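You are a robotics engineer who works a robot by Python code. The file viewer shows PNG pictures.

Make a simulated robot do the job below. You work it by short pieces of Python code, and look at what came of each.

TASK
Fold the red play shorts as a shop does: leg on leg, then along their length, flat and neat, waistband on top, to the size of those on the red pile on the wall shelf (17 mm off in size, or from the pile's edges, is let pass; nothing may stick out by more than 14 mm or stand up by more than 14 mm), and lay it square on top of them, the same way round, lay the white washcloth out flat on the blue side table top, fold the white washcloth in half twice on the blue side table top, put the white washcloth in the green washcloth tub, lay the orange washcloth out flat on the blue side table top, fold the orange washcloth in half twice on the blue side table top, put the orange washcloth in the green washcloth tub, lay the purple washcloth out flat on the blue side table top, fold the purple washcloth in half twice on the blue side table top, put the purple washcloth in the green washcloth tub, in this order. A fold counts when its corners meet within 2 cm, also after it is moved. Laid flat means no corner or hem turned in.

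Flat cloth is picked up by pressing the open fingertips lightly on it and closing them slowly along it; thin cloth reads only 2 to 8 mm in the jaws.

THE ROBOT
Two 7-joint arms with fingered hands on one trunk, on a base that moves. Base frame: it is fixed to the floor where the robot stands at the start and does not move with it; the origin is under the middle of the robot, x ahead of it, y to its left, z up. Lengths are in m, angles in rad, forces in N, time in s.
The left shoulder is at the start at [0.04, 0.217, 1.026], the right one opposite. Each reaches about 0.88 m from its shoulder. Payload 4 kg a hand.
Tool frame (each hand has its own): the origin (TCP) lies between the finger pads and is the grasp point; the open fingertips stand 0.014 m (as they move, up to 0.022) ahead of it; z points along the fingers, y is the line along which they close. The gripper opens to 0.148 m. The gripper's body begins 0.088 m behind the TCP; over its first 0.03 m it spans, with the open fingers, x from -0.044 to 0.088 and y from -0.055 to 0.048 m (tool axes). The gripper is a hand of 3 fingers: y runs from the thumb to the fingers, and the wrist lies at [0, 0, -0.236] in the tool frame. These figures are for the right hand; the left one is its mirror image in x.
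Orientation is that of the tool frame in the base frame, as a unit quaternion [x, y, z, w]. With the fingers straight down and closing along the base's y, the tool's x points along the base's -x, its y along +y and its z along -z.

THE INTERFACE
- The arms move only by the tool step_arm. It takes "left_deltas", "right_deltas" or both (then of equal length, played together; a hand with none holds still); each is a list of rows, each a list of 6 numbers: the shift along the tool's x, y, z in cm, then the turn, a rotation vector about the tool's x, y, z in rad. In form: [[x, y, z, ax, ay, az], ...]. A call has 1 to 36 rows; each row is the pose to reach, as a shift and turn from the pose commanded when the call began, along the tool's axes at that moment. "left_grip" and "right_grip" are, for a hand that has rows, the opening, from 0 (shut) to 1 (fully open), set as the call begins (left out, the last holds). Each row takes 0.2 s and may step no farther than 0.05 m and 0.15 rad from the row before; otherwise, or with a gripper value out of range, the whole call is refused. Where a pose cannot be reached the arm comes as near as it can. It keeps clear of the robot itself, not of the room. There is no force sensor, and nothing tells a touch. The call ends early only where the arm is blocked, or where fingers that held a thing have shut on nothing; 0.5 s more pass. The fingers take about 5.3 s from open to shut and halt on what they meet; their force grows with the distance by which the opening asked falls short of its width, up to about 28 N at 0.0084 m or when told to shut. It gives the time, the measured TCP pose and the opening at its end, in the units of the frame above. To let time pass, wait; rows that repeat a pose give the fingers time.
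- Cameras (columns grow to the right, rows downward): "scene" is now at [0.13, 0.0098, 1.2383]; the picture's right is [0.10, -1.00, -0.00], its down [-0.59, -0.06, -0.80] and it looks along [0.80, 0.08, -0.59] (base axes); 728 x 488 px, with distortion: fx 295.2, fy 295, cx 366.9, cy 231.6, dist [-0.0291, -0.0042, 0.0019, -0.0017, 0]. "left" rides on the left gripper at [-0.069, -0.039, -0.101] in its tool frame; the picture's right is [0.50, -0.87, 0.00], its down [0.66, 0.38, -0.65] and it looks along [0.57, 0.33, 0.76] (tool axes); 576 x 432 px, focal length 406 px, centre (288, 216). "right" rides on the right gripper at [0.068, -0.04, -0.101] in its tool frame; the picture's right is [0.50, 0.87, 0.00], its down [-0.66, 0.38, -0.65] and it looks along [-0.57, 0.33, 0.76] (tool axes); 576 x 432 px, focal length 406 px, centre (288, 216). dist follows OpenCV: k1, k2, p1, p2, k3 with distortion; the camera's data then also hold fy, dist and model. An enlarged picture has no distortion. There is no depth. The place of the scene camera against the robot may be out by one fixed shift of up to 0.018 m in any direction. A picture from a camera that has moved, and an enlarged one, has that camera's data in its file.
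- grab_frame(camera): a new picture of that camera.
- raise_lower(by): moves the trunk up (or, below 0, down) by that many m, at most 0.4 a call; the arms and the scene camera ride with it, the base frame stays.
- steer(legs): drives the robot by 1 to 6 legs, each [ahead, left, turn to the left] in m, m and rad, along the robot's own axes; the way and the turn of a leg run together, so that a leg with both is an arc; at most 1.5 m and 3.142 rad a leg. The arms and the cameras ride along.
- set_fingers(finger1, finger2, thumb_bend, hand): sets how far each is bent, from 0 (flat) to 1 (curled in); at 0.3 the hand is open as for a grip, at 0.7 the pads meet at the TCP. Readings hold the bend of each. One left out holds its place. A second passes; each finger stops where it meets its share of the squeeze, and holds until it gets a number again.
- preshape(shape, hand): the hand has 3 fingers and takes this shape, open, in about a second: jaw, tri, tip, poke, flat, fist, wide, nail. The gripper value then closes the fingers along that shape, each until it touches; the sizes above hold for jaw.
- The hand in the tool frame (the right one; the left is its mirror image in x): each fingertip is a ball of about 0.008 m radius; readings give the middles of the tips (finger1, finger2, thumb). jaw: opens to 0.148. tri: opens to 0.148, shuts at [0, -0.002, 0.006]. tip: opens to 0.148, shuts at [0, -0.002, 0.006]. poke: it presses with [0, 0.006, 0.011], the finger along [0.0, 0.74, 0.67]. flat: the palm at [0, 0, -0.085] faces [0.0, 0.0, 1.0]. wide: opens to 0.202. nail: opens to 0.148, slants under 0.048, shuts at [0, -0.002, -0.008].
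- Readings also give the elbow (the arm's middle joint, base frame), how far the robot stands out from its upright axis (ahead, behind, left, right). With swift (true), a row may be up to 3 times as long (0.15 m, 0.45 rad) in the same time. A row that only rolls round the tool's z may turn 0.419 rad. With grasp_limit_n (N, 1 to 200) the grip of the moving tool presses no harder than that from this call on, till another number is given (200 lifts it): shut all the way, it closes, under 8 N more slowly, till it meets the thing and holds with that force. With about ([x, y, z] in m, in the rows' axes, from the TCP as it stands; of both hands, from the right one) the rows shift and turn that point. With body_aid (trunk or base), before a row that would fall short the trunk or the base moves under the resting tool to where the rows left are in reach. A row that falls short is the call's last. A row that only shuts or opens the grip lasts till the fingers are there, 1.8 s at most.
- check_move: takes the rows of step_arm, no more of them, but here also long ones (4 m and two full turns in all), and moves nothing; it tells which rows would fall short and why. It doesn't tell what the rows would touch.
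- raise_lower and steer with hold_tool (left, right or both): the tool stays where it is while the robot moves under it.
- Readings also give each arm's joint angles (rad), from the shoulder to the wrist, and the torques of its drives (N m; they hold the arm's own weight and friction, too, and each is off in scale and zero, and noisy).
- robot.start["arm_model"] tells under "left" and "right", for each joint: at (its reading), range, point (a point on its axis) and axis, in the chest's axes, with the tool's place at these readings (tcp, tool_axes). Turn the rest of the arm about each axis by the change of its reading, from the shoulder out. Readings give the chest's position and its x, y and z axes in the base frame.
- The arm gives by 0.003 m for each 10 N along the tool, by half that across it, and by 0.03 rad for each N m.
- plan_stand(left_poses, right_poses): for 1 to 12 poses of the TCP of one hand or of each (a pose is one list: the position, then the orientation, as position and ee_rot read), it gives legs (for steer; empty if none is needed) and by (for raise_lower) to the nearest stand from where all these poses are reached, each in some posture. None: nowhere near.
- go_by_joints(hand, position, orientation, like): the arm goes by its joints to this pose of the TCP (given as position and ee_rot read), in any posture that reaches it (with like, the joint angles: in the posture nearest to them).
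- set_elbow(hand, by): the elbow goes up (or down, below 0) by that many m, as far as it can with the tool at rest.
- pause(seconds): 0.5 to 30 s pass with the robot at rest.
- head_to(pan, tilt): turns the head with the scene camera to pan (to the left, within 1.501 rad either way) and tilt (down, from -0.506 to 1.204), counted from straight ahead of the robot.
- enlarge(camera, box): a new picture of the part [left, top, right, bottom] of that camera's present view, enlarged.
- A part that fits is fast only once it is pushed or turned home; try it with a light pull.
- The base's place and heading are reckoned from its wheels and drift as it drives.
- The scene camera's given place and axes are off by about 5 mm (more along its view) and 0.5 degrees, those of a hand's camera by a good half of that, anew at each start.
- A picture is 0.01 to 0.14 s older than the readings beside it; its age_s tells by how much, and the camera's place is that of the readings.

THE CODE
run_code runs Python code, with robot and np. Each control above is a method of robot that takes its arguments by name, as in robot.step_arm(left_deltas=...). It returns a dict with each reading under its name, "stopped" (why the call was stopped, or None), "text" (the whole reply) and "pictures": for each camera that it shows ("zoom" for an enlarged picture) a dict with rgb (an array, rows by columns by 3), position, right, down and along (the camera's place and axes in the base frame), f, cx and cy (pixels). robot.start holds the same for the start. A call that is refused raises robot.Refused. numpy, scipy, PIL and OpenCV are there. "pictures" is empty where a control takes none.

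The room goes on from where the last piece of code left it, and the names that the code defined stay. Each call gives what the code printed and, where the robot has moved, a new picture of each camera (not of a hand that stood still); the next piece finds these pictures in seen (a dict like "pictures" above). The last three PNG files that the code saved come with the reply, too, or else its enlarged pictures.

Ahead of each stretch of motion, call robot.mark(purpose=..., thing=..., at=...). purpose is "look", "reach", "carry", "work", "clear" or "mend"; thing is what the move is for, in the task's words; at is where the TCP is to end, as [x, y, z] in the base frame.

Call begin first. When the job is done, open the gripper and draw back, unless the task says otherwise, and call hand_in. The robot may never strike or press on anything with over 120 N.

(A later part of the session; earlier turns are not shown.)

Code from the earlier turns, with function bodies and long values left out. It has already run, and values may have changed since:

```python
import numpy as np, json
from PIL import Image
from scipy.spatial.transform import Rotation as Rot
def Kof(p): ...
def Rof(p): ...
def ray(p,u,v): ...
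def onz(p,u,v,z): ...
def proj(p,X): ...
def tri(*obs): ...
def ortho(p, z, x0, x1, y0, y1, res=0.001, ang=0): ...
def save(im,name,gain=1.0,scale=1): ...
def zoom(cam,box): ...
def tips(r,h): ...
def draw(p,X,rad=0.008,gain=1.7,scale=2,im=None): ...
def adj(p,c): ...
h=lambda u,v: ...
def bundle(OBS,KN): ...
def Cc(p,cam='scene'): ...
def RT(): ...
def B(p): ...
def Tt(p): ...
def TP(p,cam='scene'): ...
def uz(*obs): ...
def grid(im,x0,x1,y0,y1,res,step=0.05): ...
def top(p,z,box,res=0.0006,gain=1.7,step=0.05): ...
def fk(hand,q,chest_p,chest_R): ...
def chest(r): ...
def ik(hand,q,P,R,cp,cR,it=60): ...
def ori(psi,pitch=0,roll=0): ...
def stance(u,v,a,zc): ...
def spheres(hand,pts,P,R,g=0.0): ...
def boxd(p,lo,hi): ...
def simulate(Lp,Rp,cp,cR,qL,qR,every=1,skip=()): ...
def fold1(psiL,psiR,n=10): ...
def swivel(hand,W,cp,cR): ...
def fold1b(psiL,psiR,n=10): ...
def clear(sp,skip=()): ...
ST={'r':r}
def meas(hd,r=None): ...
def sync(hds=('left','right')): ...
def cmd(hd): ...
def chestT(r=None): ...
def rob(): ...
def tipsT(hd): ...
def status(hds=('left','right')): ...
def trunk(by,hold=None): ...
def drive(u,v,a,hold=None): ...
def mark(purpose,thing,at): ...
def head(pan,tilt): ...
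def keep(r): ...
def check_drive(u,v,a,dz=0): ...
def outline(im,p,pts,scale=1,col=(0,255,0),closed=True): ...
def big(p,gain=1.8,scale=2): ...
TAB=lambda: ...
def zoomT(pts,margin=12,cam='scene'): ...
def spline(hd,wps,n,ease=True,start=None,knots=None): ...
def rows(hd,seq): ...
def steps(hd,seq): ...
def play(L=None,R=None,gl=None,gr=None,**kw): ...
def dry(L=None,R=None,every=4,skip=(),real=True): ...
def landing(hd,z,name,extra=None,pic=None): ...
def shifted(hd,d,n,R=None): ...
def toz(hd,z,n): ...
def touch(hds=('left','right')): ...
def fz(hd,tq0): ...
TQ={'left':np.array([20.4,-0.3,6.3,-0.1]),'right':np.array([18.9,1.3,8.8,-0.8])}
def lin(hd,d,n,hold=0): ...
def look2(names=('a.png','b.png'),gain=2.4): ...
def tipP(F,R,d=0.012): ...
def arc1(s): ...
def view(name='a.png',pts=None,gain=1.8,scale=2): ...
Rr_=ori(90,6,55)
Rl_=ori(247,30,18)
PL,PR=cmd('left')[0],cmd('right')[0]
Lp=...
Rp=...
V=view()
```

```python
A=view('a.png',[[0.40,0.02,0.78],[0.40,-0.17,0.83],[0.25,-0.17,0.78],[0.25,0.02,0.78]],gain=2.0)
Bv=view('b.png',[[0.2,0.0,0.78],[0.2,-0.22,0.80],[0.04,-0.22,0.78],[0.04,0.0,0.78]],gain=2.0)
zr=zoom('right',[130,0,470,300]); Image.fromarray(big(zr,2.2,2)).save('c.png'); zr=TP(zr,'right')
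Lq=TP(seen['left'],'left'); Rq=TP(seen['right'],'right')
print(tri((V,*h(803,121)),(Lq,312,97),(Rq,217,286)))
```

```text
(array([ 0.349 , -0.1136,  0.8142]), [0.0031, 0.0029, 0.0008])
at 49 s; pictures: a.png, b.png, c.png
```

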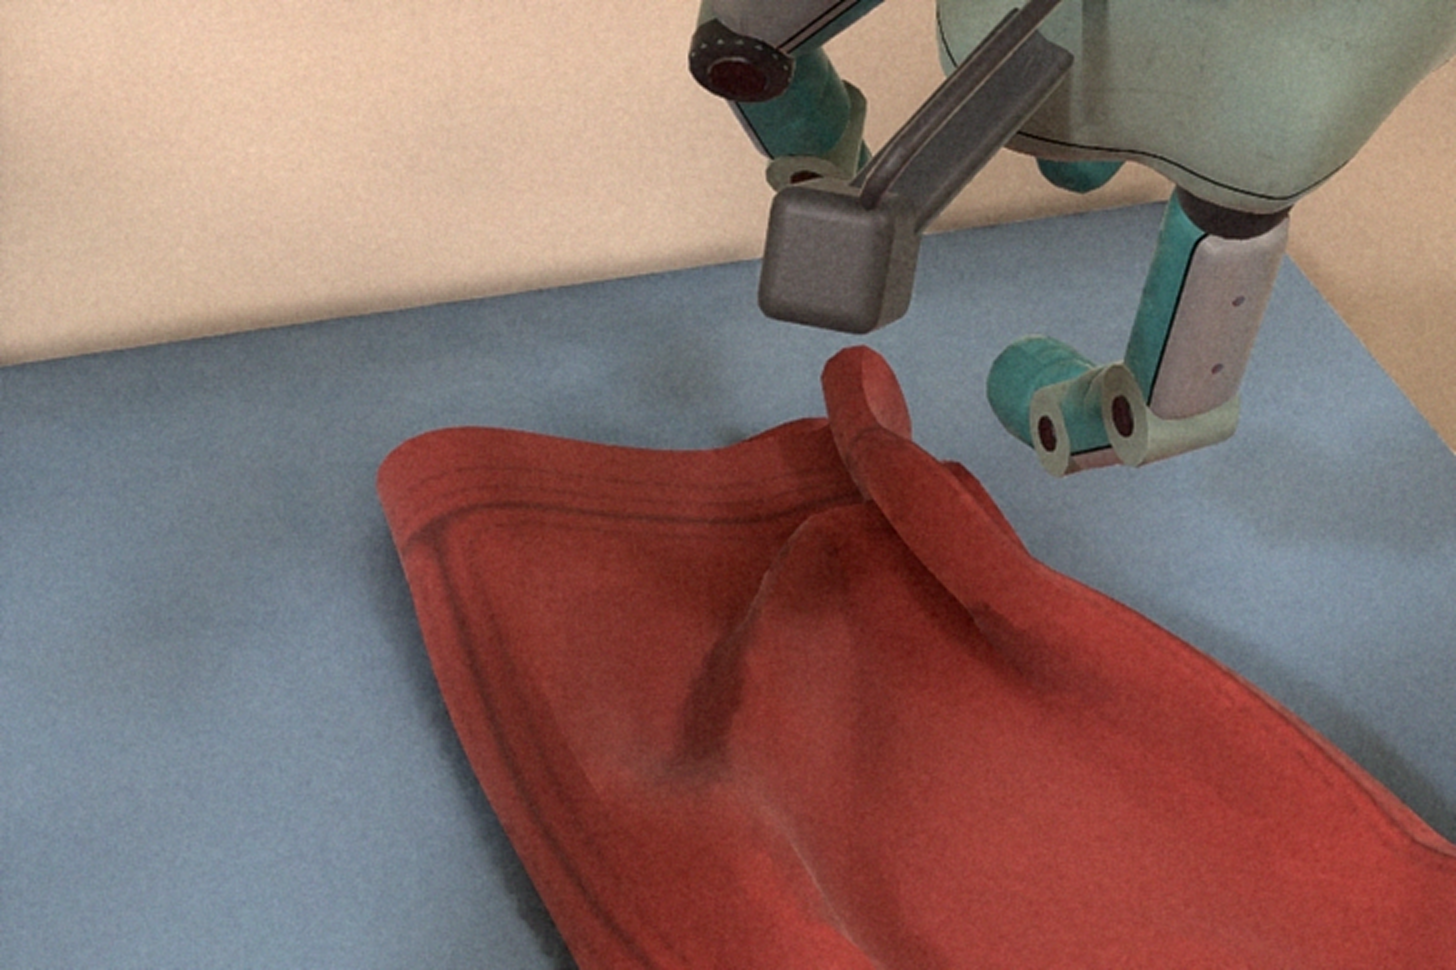

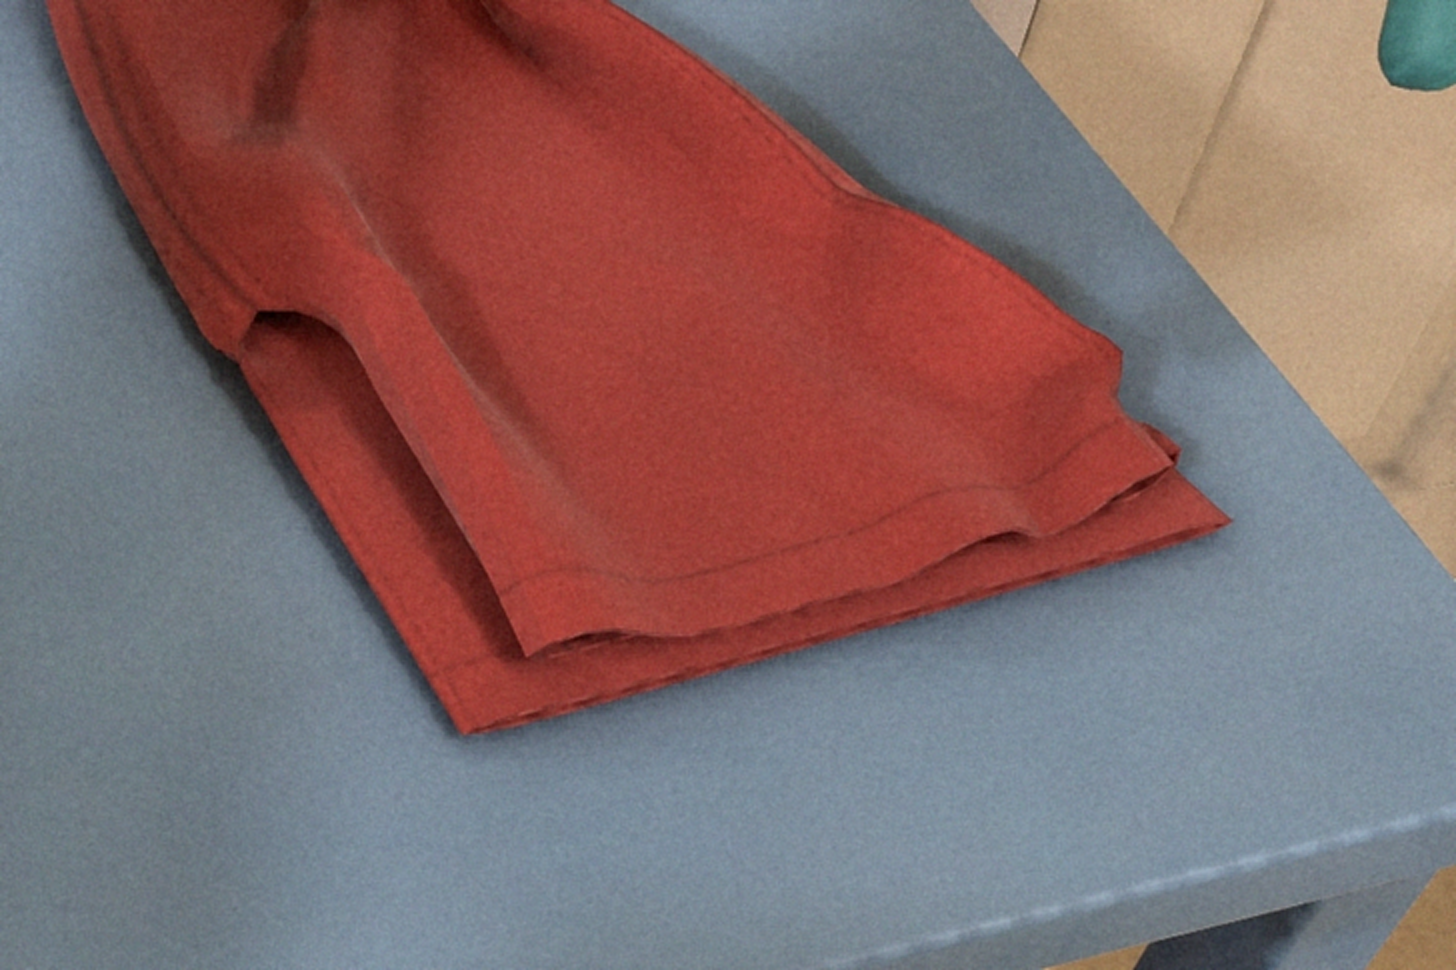

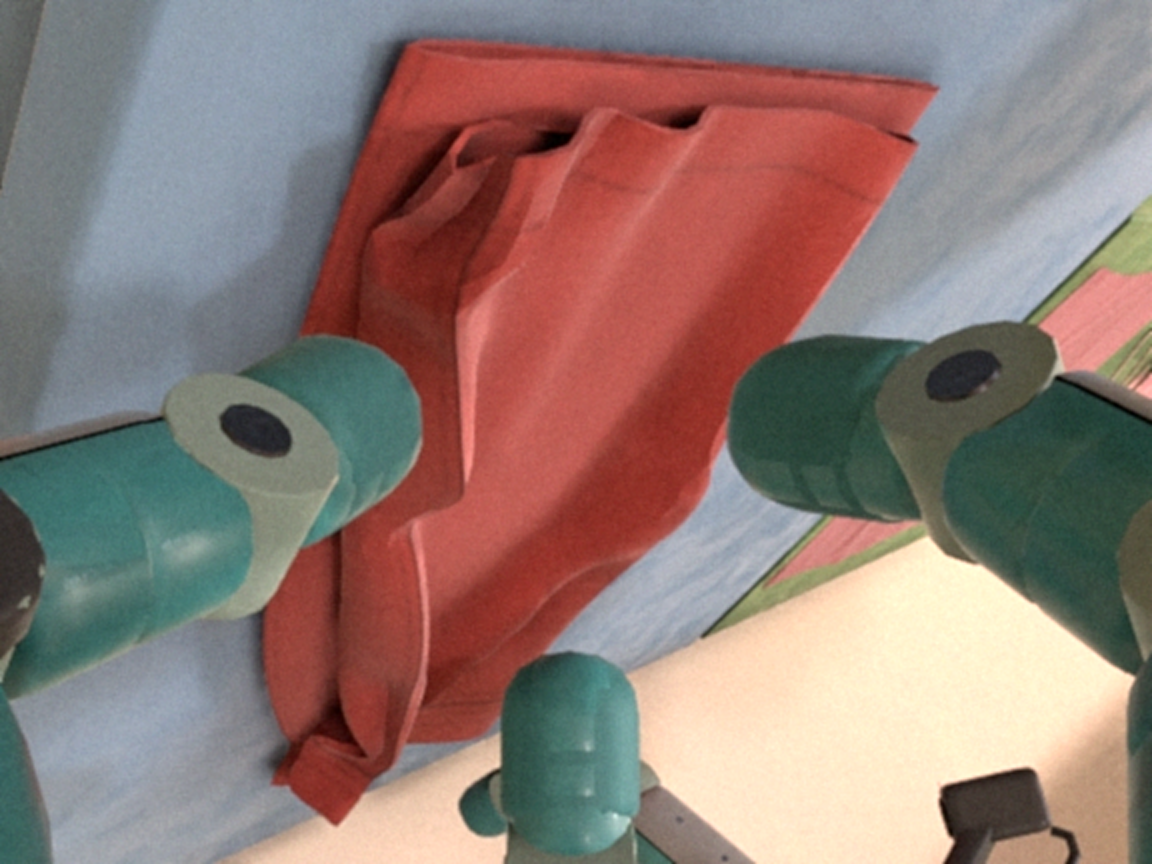

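```python
for n,a,b in [('top inner',(527,657),(917,142)),('low inner',(466,733),(938,87)),('low outer',(1232,521),(408,42)),('top outer',(1172,464),(520,155)),('top outer alt',(1172,464),(497,158)),('bulge',(1180,452),(458,128)),('peak',(1120,355),(463,315)),('notch',(865,193),(418,520)),('hem wave',(1030,538),(610,108))]:
    print(n,tri((Bv,*h(*a)),(zr,*h(*b))))
print('low waist corner',tri((A,*h(815,420)),(zr,*h(275,783))))
print('fold top',tri((A,*h(440,428)),(zr,*h(470,741))))
print('crotch',[onz(Bv,*h(257,312),z) for z in(0.79,0.80)],[onz(Bv,*h(232,358),z) for z in(0.785,0.79)])
```

```text
top inner (array([ 0.0733, -0.0515,  0.7936]), [0.0019, 0.0019])
low inner (array([ 0.065 , -0.0369,  0.7833]), [0.0013, 0.0013])
low outer (array([ 0.0753, -0.2139,  0.7836]), [0.0009, 0.0009])
top outer (array([ 0.0817, -0.1976,  0.7995]), [0.001, 0.001])
top outer alt (array([ 0.0838, -0.1996,  0.7972]), [0.0013, 0.0013])
bulge (array([ 0.0854, -0.2047,  0.7935]), [0.0018, 0.0018])
peak (array([ 0.1086, -0.1987,  0.8063]), [0.0014, 0.0014])
notch (array([ 0.173 , -0.1708,  0.8053]), [0.0014, 0.0014])
hem wave (array([ 0.0785, -0.1664,  0.7887]), [0.001, 0.001])
low waist corner (array([ 0.3684, -0.1137,  0.7845]), [0.0006, 0.0006])
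fold top (array([ 0.3634, -0.026 ,  0.8011]), [0.0018, 0.0018])
crotch [array([ 0.1846, -0.0287,  0.79  ]), array([ 0.1742, -0.0254,  0.8   ])] [array([ 0.1765, -0.0205,  0.785 ]), array([ 0.1715, -0.019 ,  0.79  ])]
at 49 s; pictures: none, as the robot has not moved
```

```python
mark('work','red play shorts',[0.11,-0.158,0.80])
Rp=spline('right',[([0.105,-0.175,0.85],ori(135,0,10)),([0.112,-0.158,0.815],ori(150)),([0.112,-0.158,0.8025],ori(150))],14,knots=[0.6,0.87,1])
dry(None,Rp,every=4)
r=play(None,Rp,None,0.013); touch(['right']); TQ['right']=np.array(r['right_joint torques'][:4])
r=play(None,toz('right',0.7985,2)); touch(['right']); print(fz('right',TQ['right']))
```

```text
right rows 14 max step (np.float64(0.0139), 0.141)
0  | l e0.000 q4 1.21 q6 1.91 q7 2.13 elb [0.13 0.16 1.06] (0.074, 'shelf', 12) | r e0.000 q4 1.51 q6 2.12 q7 1.28 elb [-0.19 -0.43  0.92] (0.133, 'top', 15) | arms 0.142 (15, 17)
4  | l e0.000 q4 1.21 q6 1.91 q7 2.13 elb [0.13 0.16 1.06] (0.074, 'shelf', 12) | r e0.000 q4 1.59 q6 2.21 q7 0.99 elb [-0.14 -0.4   0.96] (0.116, 'shelf', 12) | arms 0.074 (12, 15)
8  | l e0.000 q4 1.21 q6 1.91 q7 2.13 elb [0.13 0.16 1.06] (0.074, 'shelf', 12) | r e0.000 q4 1.73 q6 2.21 q7 0.76 elb [-0.1  -0.37  0.99] (0.098, 'shelf', 12) | arms -0.013 (12, 12)
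12  | l e0.000 q4 1.21 q6 1.91 q7 2.13 elb [0.13 0.16 1.06] (0.074, 'shelf', 12) | r e0.000 q4 1.79 q6 2.17 q7 0.68 elb [-0.08 -0.36  0.99] (0.084, 'top', 15) | arms -0.045 (12, 12)
13  | l e0.000 q4 1.21 q6 1.91 q7 2.13 elb [0.13 0.16 1.06] (0.074, 'shelf', 12) | r e0.000 q4 1.79 q6 2.16 q7 0.68 elb [-0.08 -0.36  0.99] (0.082, 'top', 15) | arms -0.044 (12, 12)
right hand would fall short: row 10, 11, 12, 13, 14 (row 10: the arm would meet the other arm; short by 0.013 m and 0.087 rad; the last pose is in reach with the trunk moved by 0.05 m; with body_aid the robot looks for a place from which the rows are in reach)
right fingertips at the last pose, as now bent (base frame): [[0.433, -0.126, 0.798], [0.466, -0.09, 0.798], [0.48, -0.136, 0.798]]
  right zc 0.8025 err [ -6.  -10.9  41.5] rot [ 0.124  0.014 -0.19 ] tips z [0.8379 0.8397 0.8367] gap 0.0134 tq [21.68, -0.06, 8.68, -1.04, 0.3]
  right zc 0.7985 err [ -5.8 -10.5  42.3] rot [ 0.126  0.015 -0.19 ] tips z [0.8347 0.8366 0.8334] gap 0.0134 tq [20.58, 0.24, 8.74, -0.33, 0.2]
1.7123040536753609
at 53 s; pictures: scene, right
```

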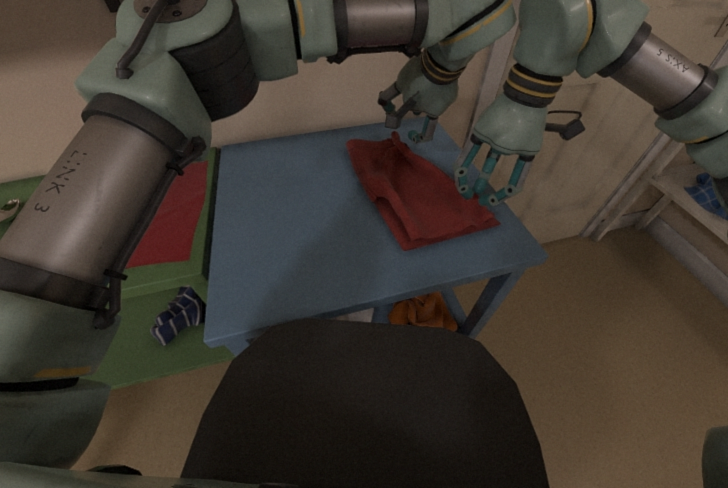

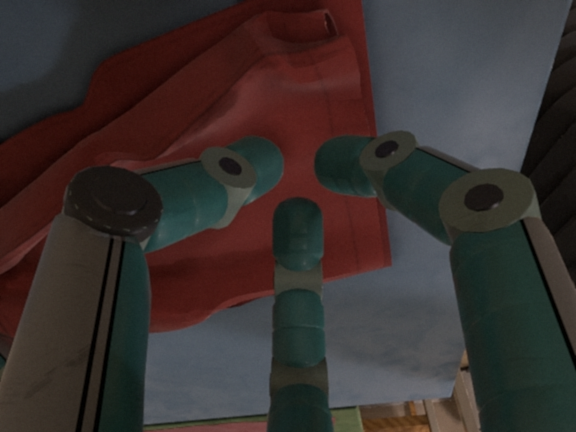

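```python
def simq(L,R,skip=()):
    q={hd:np.array(ST['r'][hd+'_joint angles']) for hd in('left','right')}; cp,cR=chestT()
    seqs={'left':L or [meas('left')],'right':R or [meas('right')]}; n=max(len(s) for s in seqs.values()); wc=(9,); wa=(9,); we=0
    for i in range(n):
        sp={}
        for hd,s in seqs.items():
            P,Rm=s[min(i,len(s)-1)]; q[hd],e,pts=ik(hd,q[hd],np.array(P),Rm,cp,cR); sp[hd]=spheres(hd,pts,np.array(P),Rm); we=max(we,e)
            c=clear(sp[hd],skip)
            if c[0]<wc[0]: wc=(*c,hd,i)
        a=min((round(float(np.linalg.norm(a[0]-b[0])-a[1]-b[1]),3),i_,j_,i) for i_,a in enumerate(sp['left']) for j_,b in enumerate(sp['right']))
        if a[0]<wa[0]: wa=a
    return wc,wa,round(we,4)
class Halt(Exception): pass
def go(L=None,R=None,gl=None,gr=None,minc=0.012,skip=(),run=True,**kw):
    for hd,s in(('left',L),('right',R)):
        if s:
            st=steps(hd,s)
            if st[0]>0.0499 or st[1]>0.1499: raise Halt('step too long %s %s'%(hd,st))
    wc,wa,we=simq(L,R,skip)
    n=max(len(L or []),len(R or [])); idx=np.unique(np.linspace(0,n-1,min(n,36)).round().astype(int))
    t=robot.check_move(**{hd+'_deltas':rows(hd,[s[min(i,len(s)-1)] for i in idx]) for hd,s in(('left',L),('right',R)) if s})['text']
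    print('plan: rows',n,'room',wc,'arms',wa,'ik',we)
    if 'fall short' in t: raise Halt('\n'.join(l for l in t.split('\n') if 'short' in l))
    if wc[0]<minc: raise Halt('too near the room')
    if not run: return
    r=play(L,R,gl,gr,**kw)
    for hd,s in(('left',L),('right',R)):
        if s and (np.linalg.norm(meas(hd)[0]-cmd(hd)[0])>0.012 or Rot.from_matrix(meas(hd)[1]@cmd(hd)[1].T).magnitude()>0.06):
            print(r['text'][:400]); status(); sync([hd]); raise Halt('fell short '+hd)
    if r['stopped']: raise Halt(r['stopped'])
    return r
sync()
Lp=spline('left',[([0.25,0.09,0.85],ori(205,15,0))],10)
Rp=[cmd('right')]*4+spline('right',[([0.112,-0.158,0.818],ori(150)),([0.112,-0.158,0.8025],ori(150))],7,knots=[0.65,1])
r=go(Lp,Rp); touch(['right']); TQ['right']=np.array(r['right_joint torques'][:4])
r=play(None,toz('right',0.7985,2)); touch(['right']); print(fz('right',TQ['right']))
```

```text
plan: rows 11 room (0.045, 'shelf', 12, 'left', 8) arms (-0.009, 12, 12, 0) ik 0.0001
  right zc 0.8025 err [ 0.   0.4 -0.5] rot [-0.002 -0.004 -0.002] tips z [0.7964 0.7959 0.796 ] gap 0.0134 tq [20.81, 0.49, 8.87, -0.71, 0.08]
  right zc 0.7985 err [0.  0.2 0.5] rot [-0.002 -0.004 -0.002] tips z [0.7934 0.7929 0.793 ] gap 0.0134 tq [20.39, 0.55, 8.92, -0.43, 0.05]
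0.6259980638398165
at 57 s; pictures: scene, right, left
```

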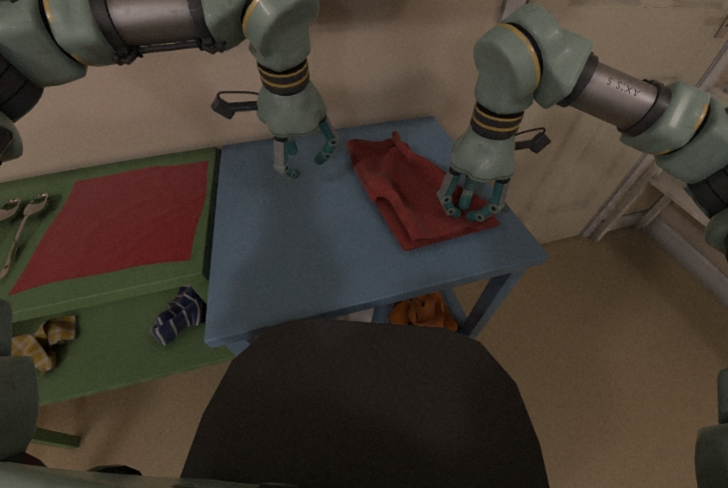

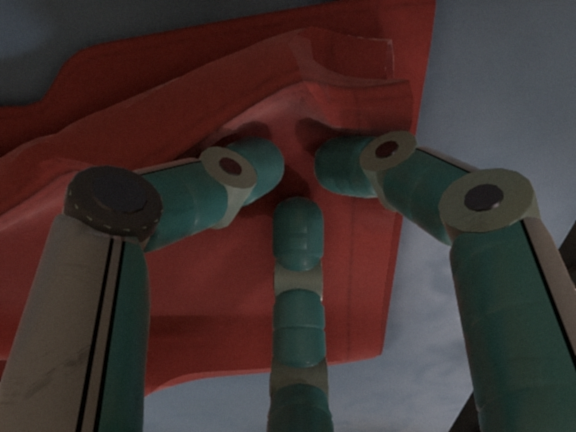

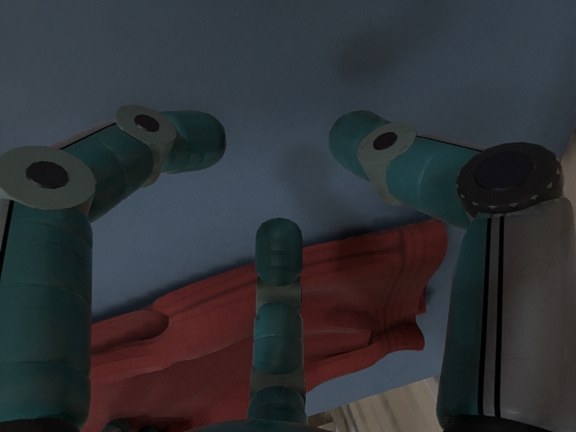

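```python
P,R=cmd('right')
Rp=[(P+[0,0,-0.001],R)]+[(P+np.array([-0.005,-0.034,0])*(i+1)/14+[0,0,-0.0012],R) for i in range(14)]
r=go(None,Rp,None,0.09); touch(['right']); print(fz('right',TQ['right']),tipsT('right'))
V=view(pts=[[0.40,0.05,0.78],[0.40,-0.25,0.83],[0.03,-0.25,0.78],[0.03,0.05,0.78]],gain=2)
```

```text
plan: rows 15 room (0.045, 'shelf', 12, 'left', 0) arms (0.154, 12, 12, 0) ik 0.0001
  right zc 0.7973 err [-0.1  1.1  0.5] rot [ 0.001 -0.002 -0.002] tips z [0.7928 0.7925 0.7934] gap 0.0255 tq [20.55, 0.89, 8.25, -0.57, 0.05]
1.0643878984824302 [[ 0.0909 -0.2004  0.7928]
 [ 0.1072 -0.1723  0.7925]
 [ 0.1242 -0.2006  0.7934]]
at 60 s; pictures: scene, right, a.png
```

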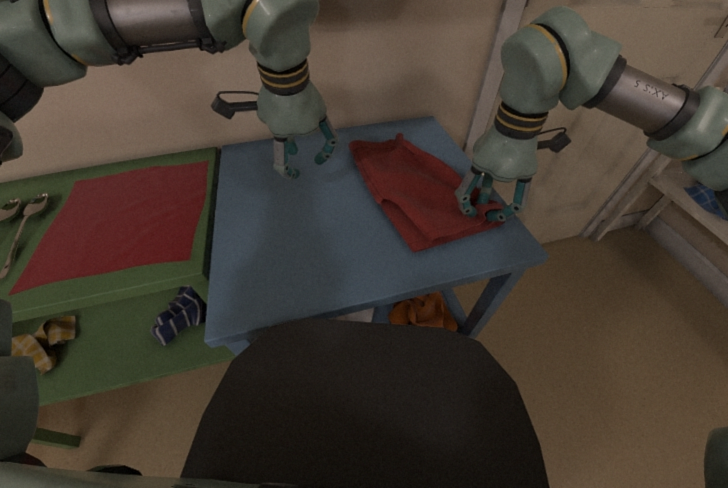

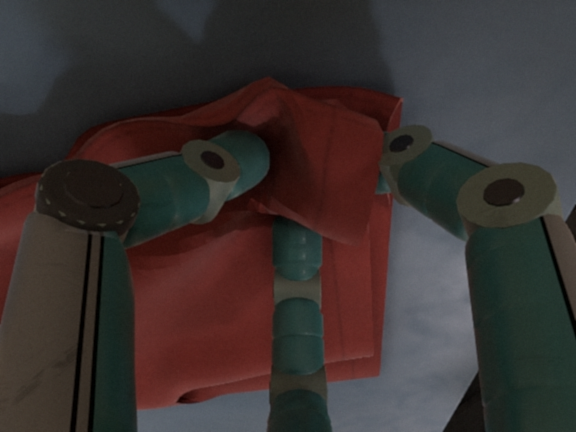

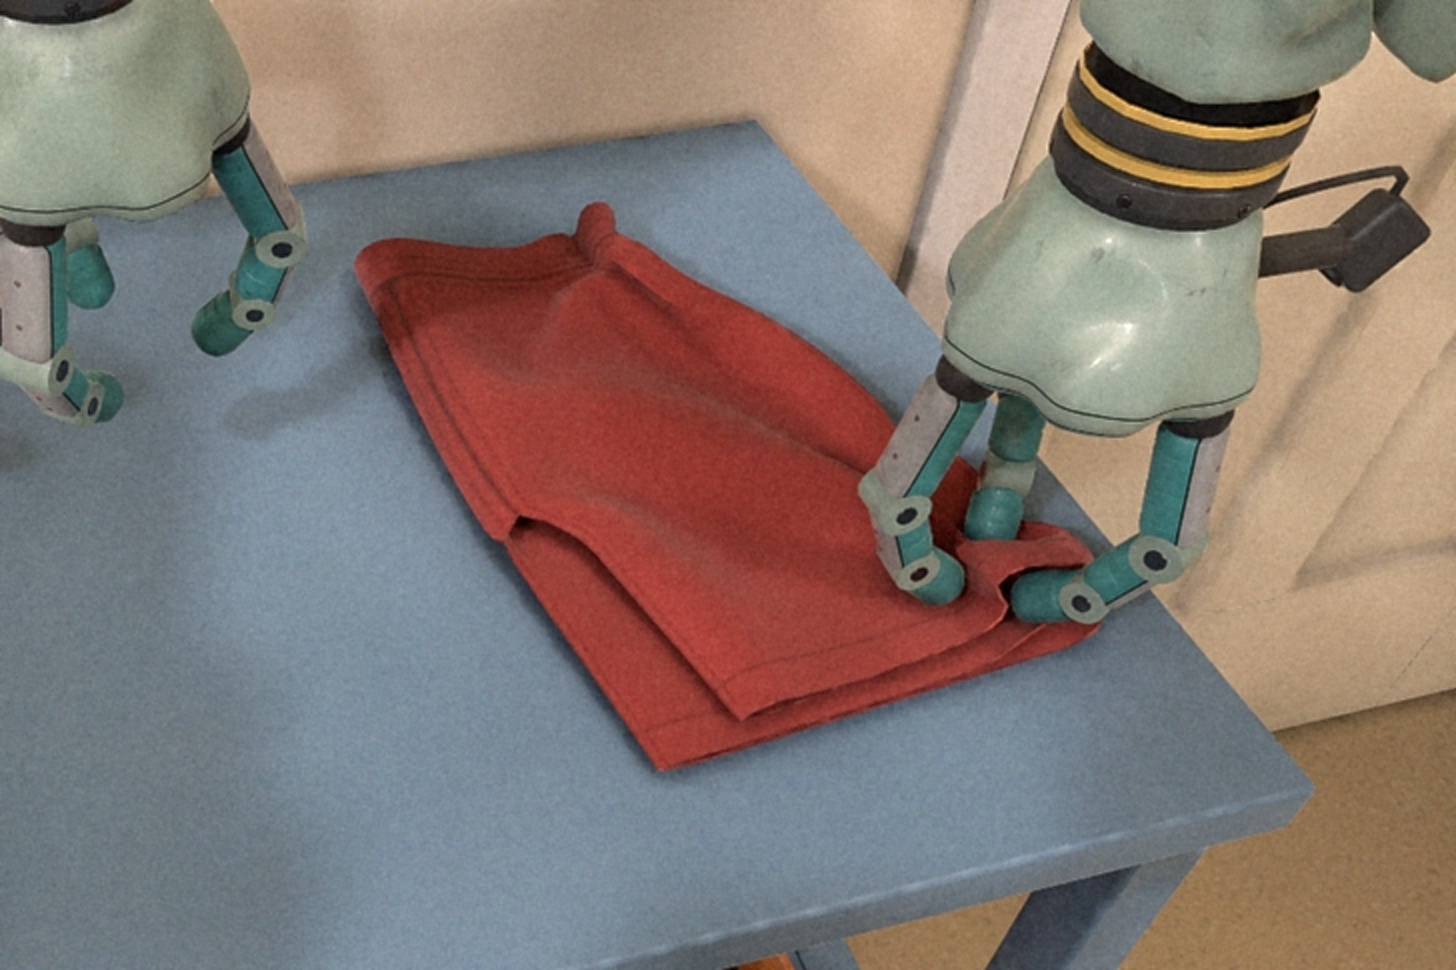

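```python
print(r['text'][:1500])
g=robot.grab_frame(camera='right'); print(g['text'][:900])
z=zoom('right',[150,40,450,290]); Image.fromarray(big(z,2.4,2)).save('a.png')
V=view('b.png',[[0.17,-0.12,0.78],[0.17,-0.25,0.83],[0.05,-0.25,0.78],[0.05,-0.12,0.78]],gain=2)
```

```text
time: 60.2
left_position: [0.6489, 0.0947, 0.8497]
left_ee_rot: [0.773, -0.621, 0.116, -0.057]
left_finger_gap: 0.0396
left_shape: jaw
left_bend: [0.59, 0.59, 0.59]
left_fingertips: [[-0.0239, 0.0137, 0.0067], [0.0232, 0.0139, 0.0055], [0.0005, -0.0275, 0.0062]]
left_joint angles: [1.969, 0.527, -1.702, 1.785, -2.098, 1.908, 1.393]
left_joint torques: [17.35, -1.54, 6.81, -2.09, -0.19, -0.08, 0.07]
left_elbow: [0.618, 0.388, 1.07]
right_position: [0.4488, -0.1488, 0.7978]
right_ee_rot: [-0.403, 0.915, 0.0, 0.001]
right_finger_gap: 0.0255
right_shape: jaw
right_bend: [0.65, 0.64, 0.63]
right_fingertips: [[0.0162, 0.0091, 0.005], [-0.0163, 0.0091, 0.0053], [-0.0003, -0.0198, 0.0044]]
right_joint angles: [1.651, 0.642, -1.389, 1.81, -2.246, 2.218, 0.586]
right_joint torques: [20.55, 0.89, 8.25, -0.57, 0.05, 0.12, -0.09]
right_elbow: [0.208, -0.283, 0.976]
right joints allow a turn about the tool's z of: [2.793, -3.665]
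trunk travel left (down, up): [-0.116, 0.39]
robot x, y, heading: [0.1272, 0.2475, -0.55]
stands out: [0.57, 0.28, 0.44, 0.48]
chest position: [0.1304, 0.2481, 0.9447]
chest axes: [[0.8517, -0.524, -0.0046], [0.5241, 0.8517, 0.0], [0.0039, -0.0025, 1.0]]
head pan, tilt: [0.082, 0.852]
taken
at 60 s; pictures: a.png, b.png
```

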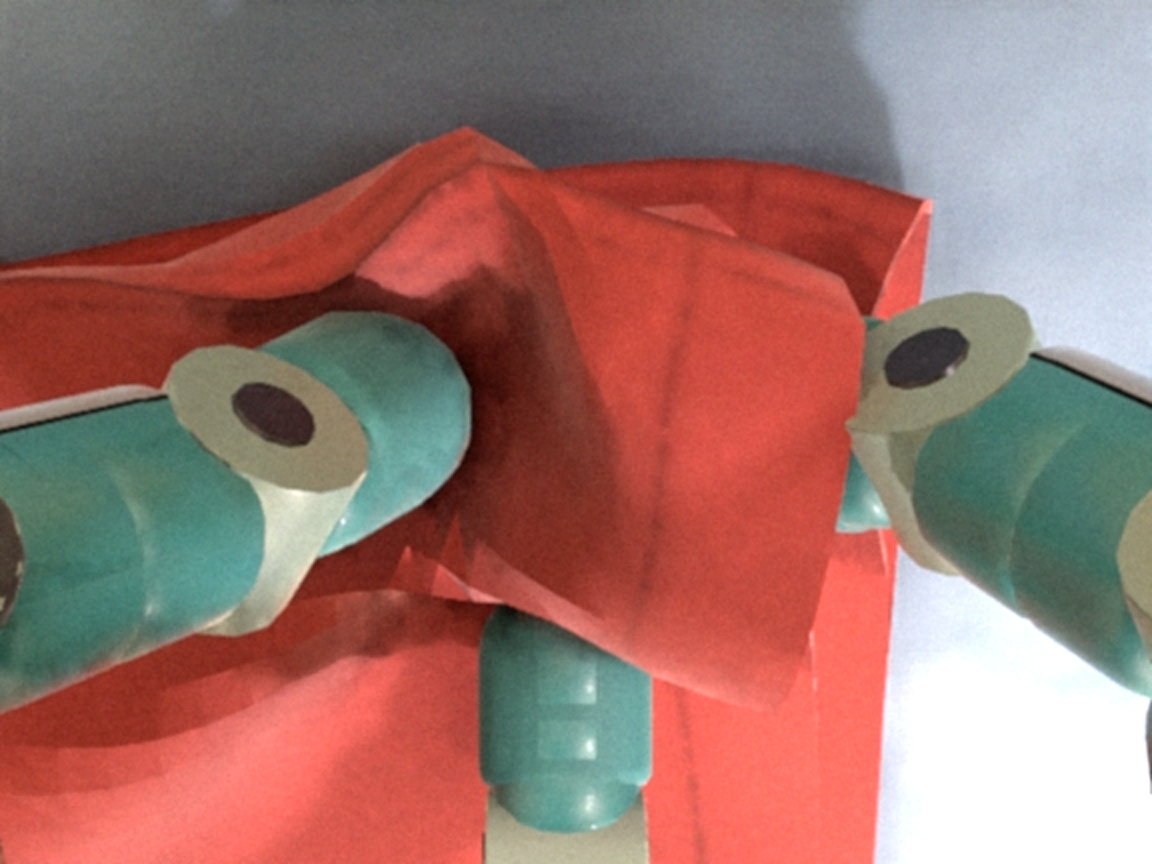

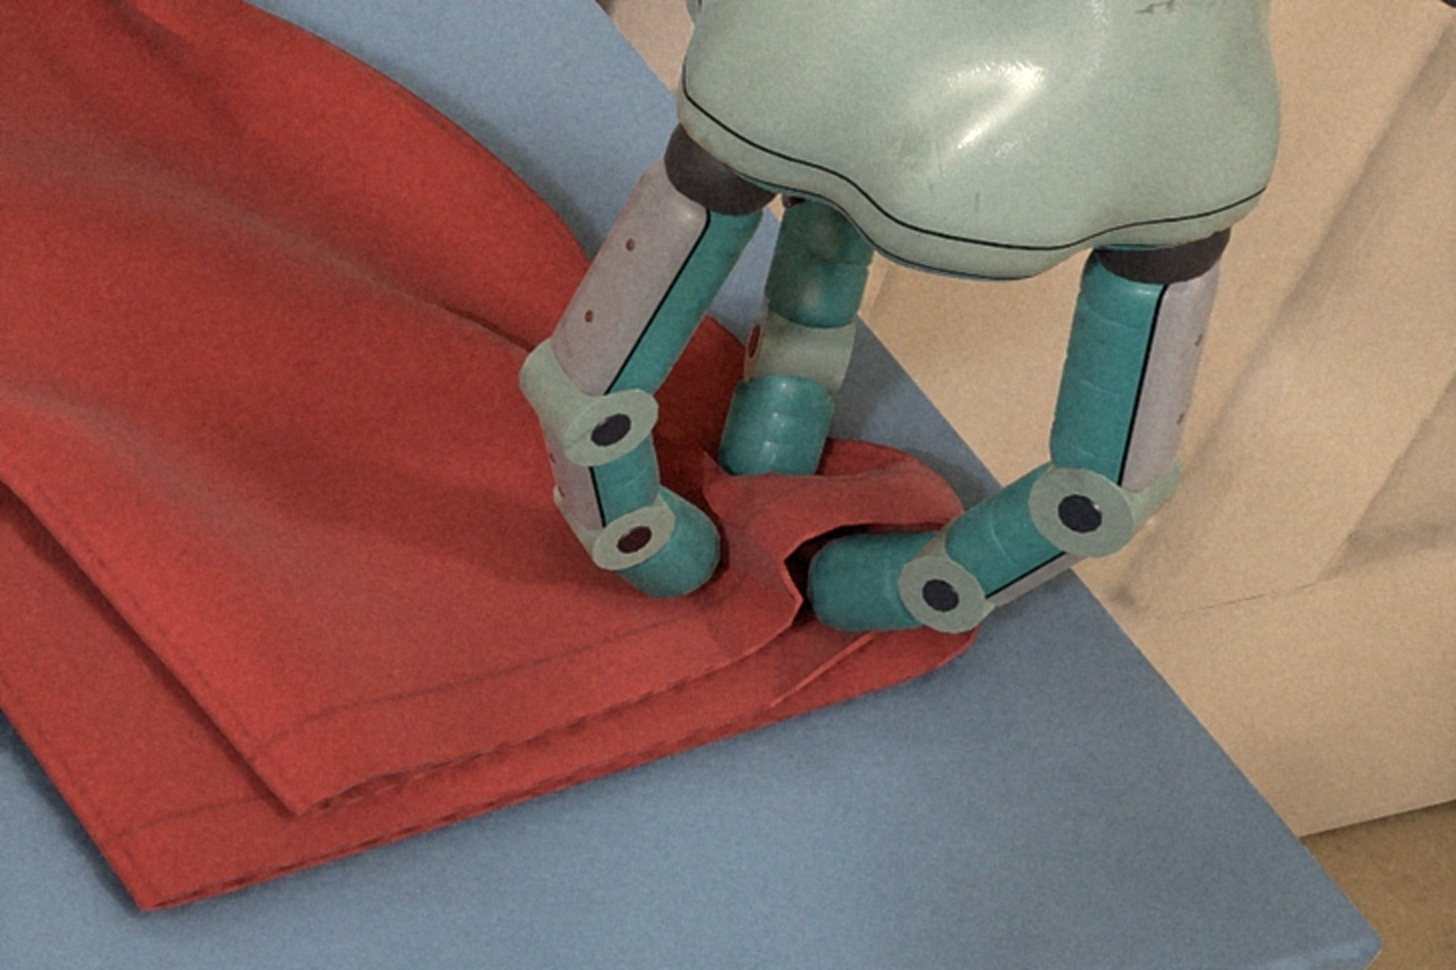

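```python
mark('mend','red play shorts',[0.105,-0.19,0.803])
r=go(None,lin('right',[-0.001,0.002,0.004],2,5)); touch(['right']); print(tipsT('right'))
V=view('b.png',[[0.25,0.0,0.78],[0.25,-0.25,0.83],[0.04,-0.25,0.78],[0.04,0.0,0.78]],gain=2)
```

```text
plan: rows 7 room (0.045, 'shelf', 12, 'left', 0) arms (0.185, 12, 12, 1) ik 0.0001
  right zc 0.8013 err [ 0.1 -0.  -0.6] rot [-0.002 -0.004 -0.002] tips z [0.7957 0.796  0.7964] gap 0.0255 tq [20.46, 0.16, 9.07, -0.59, 0.06]
[[ 0.0901 -0.1995  0.7957]
 [ 0.1064 -0.171   0.796 ]
 [ 0.1234 -0.1997  0.7964]]
at 62 s; pictures: scene, b.png
```

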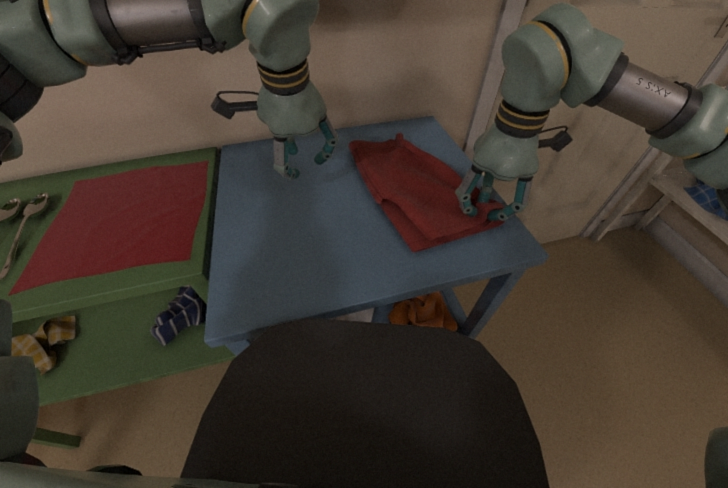

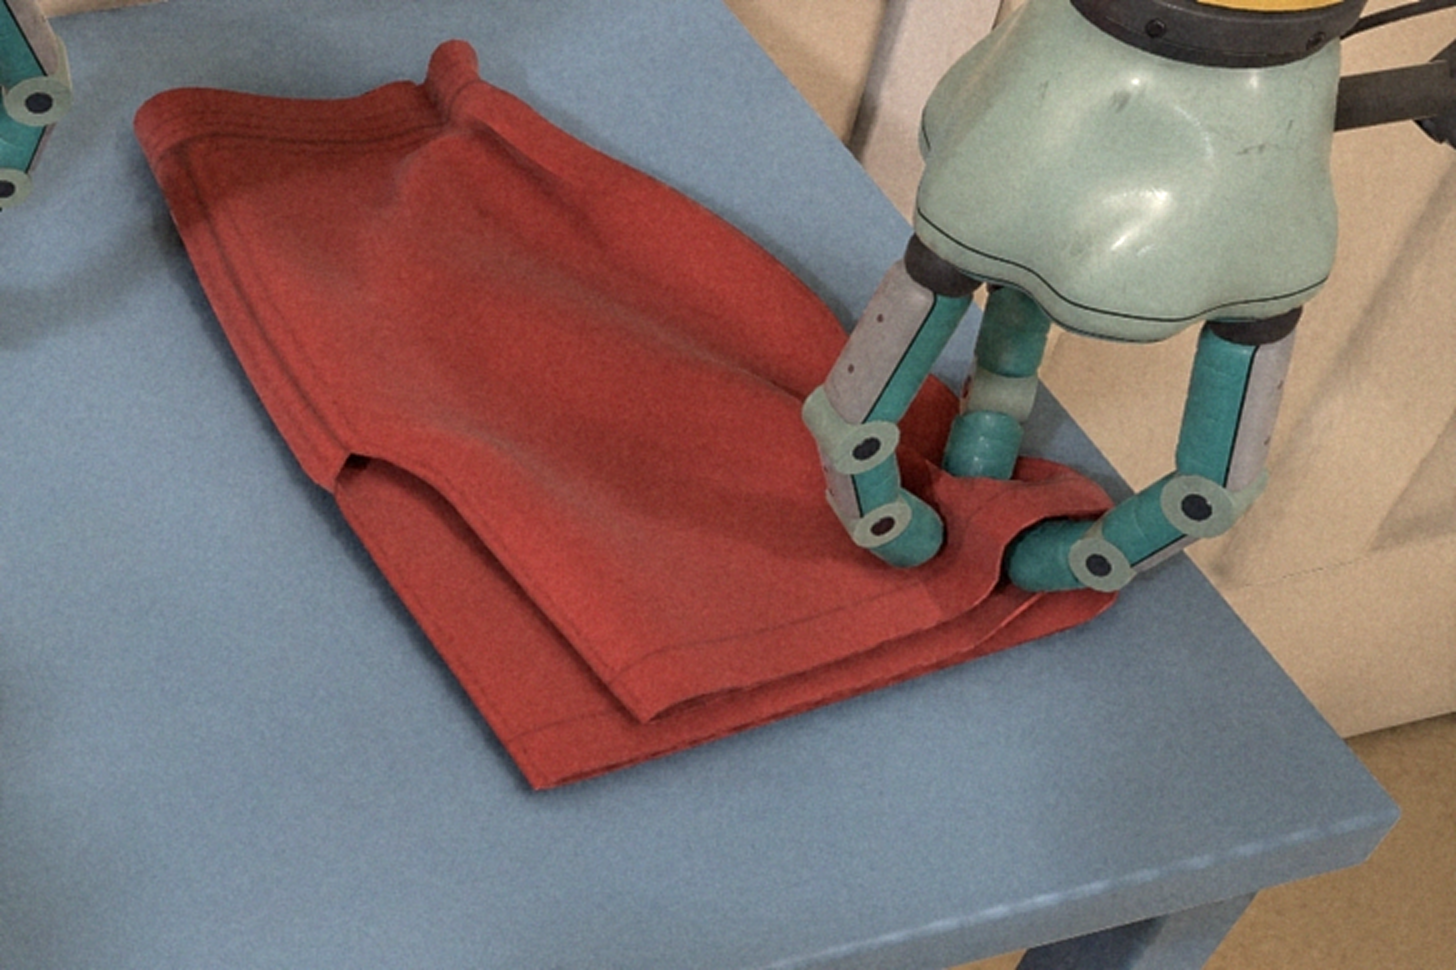

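```python
r=go(None,lin('right',[-0.002,0.0,0.001],5,3),None,0.07); touch(['right']); print(tipsT('right'))
if r['right_finger_gap']>0.055:
    P,R=cmd('right')
    r=go(None,spline('right',[(P+[-0.004,0,0.02],R),(P+[-0.03,-0.02,0.07],R)],6))
V=view('a.png',[[0.40,0.05,0.78],[0.40,-0.25,0.83],[0.03,-0.25,0.78],[0.03,0.05,0.78]],gain=2)
Image.fromarray(top(V,0.79,(0.0,0.42,-0.27,0.05),0.0005)).save('b.png')
```

```text
plan: rows 8 room (0.045, 'shelf', 12, 'left', 0) arms (0.185, 12, 12, 0) ik 0.0001
  right zc 0.8023 err [-0.1 -0.1 -0.1] rot [-0.002 -0.004 -0.002] tips z [0.7962 0.7959 0.7961] gap 0.0686 tq [20.62, -0.34, 8.6, -0.79, 0.14]
[[ 0.067  -0.2116  0.7962]
 [ 0.1039 -0.1472  0.7959]
 [ 0.1416 -0.2117  0.7961]]
plan: rows 6 room (0.045, 'shelf', 12, 'left', 0) arms (0.185, 12, 12, 0) ik 0.0001
at 66 s; pictures: scene, right, a.png, b.png
```

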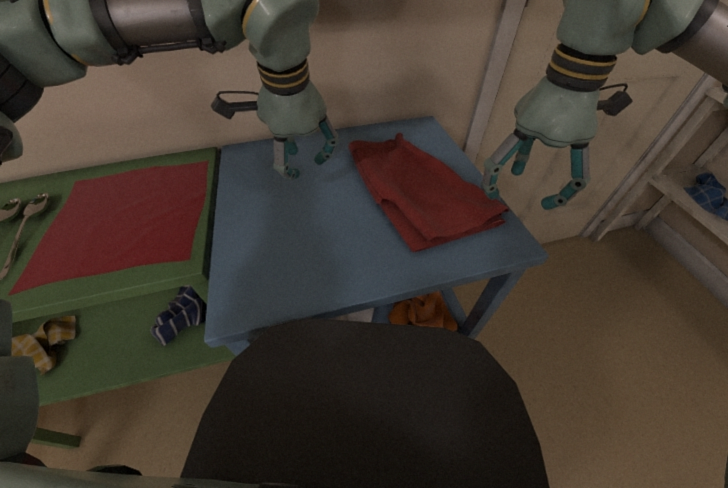

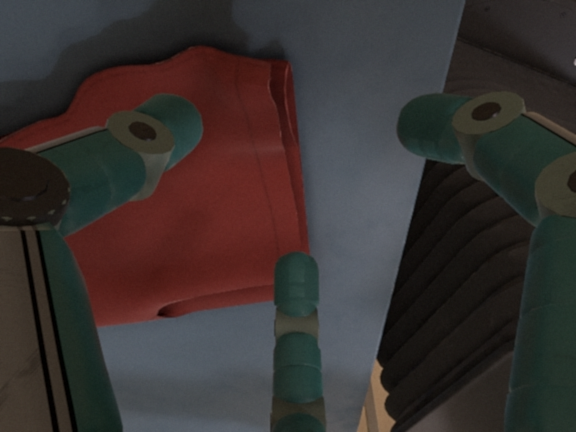

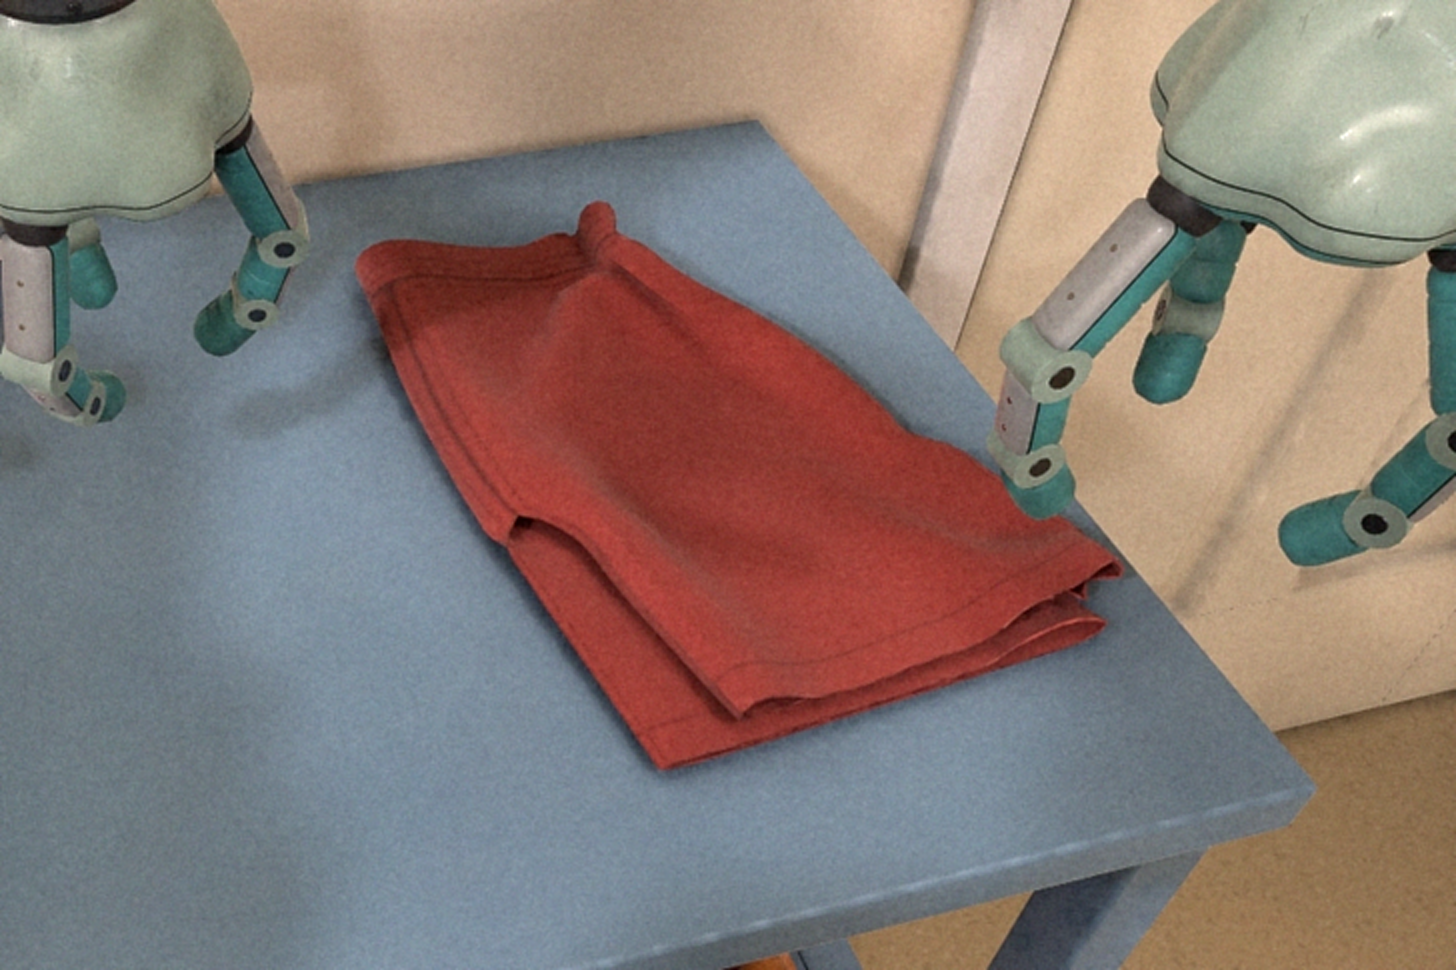

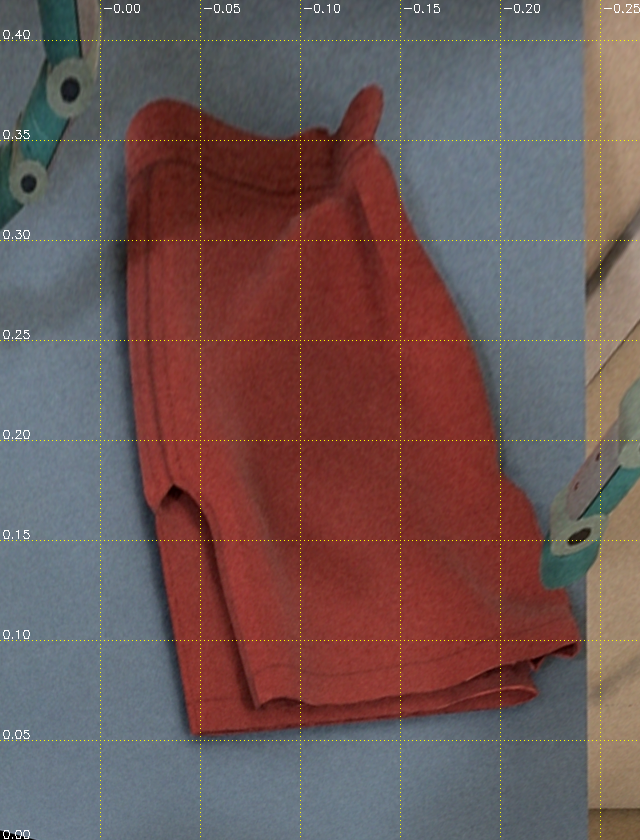

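```python
mark('mend','red play shorts',[0.104,-0.08,0.80])
Rp=spline('right',[([0.10,-0.13,0.84],ori(198)),([0.108,-0.108,0.815],ori(210)),([0.108,-0.108,0.7995],ori(210))],13,knots=[0.55,0.83,1])
r=go(None,Rp,None,0.04); touch(['right'])
Rp=spline('right',[([0.103,-0.078,0.7995],ori(205))],8)
r=go(None,Rp); touch(['right'])
SH=[[0.40,0.05,0.78],[0.40,-0.25,0.83],[0.03,-0.25,0.78],[0.03,0.05,0.78]]
V=view('a.png',SH,gain=2)
Image.fromarray(top(V,0.79,(0.0,0.42,-0.27,0.05),0.0005)).save('b.png')
```

```text
plan: rows 13 room (0.045, 'shelf', 12, 'left', 0) arms (0.106, 12, 12, 9) ik 0.0002
  right zc 0.7995 err [0.2 0.7 0.1] rot [-0.001  0.003 -0.008] tips z [0.7936 0.794  0.7933] gap 0.0409 tq [20.66, 0.32, 9.01, -1.04, -0.02]
plan: rows 8 room (0.045, 'shelf', 12, 'left', 0) arms (0.084, 12, 12, 7) ik 0.0001
  right zc 0.7995 err [ 0.3 -0.1  0.1] rot [-0.002  0.005  0.004] tips z [0.7937 0.7941 0.7932] gap 0.0407 tq [20.19, -0.02, 8.74, -1.31, 0.21]
at 70 s; pictures: scene, right, a.png, b.png
```

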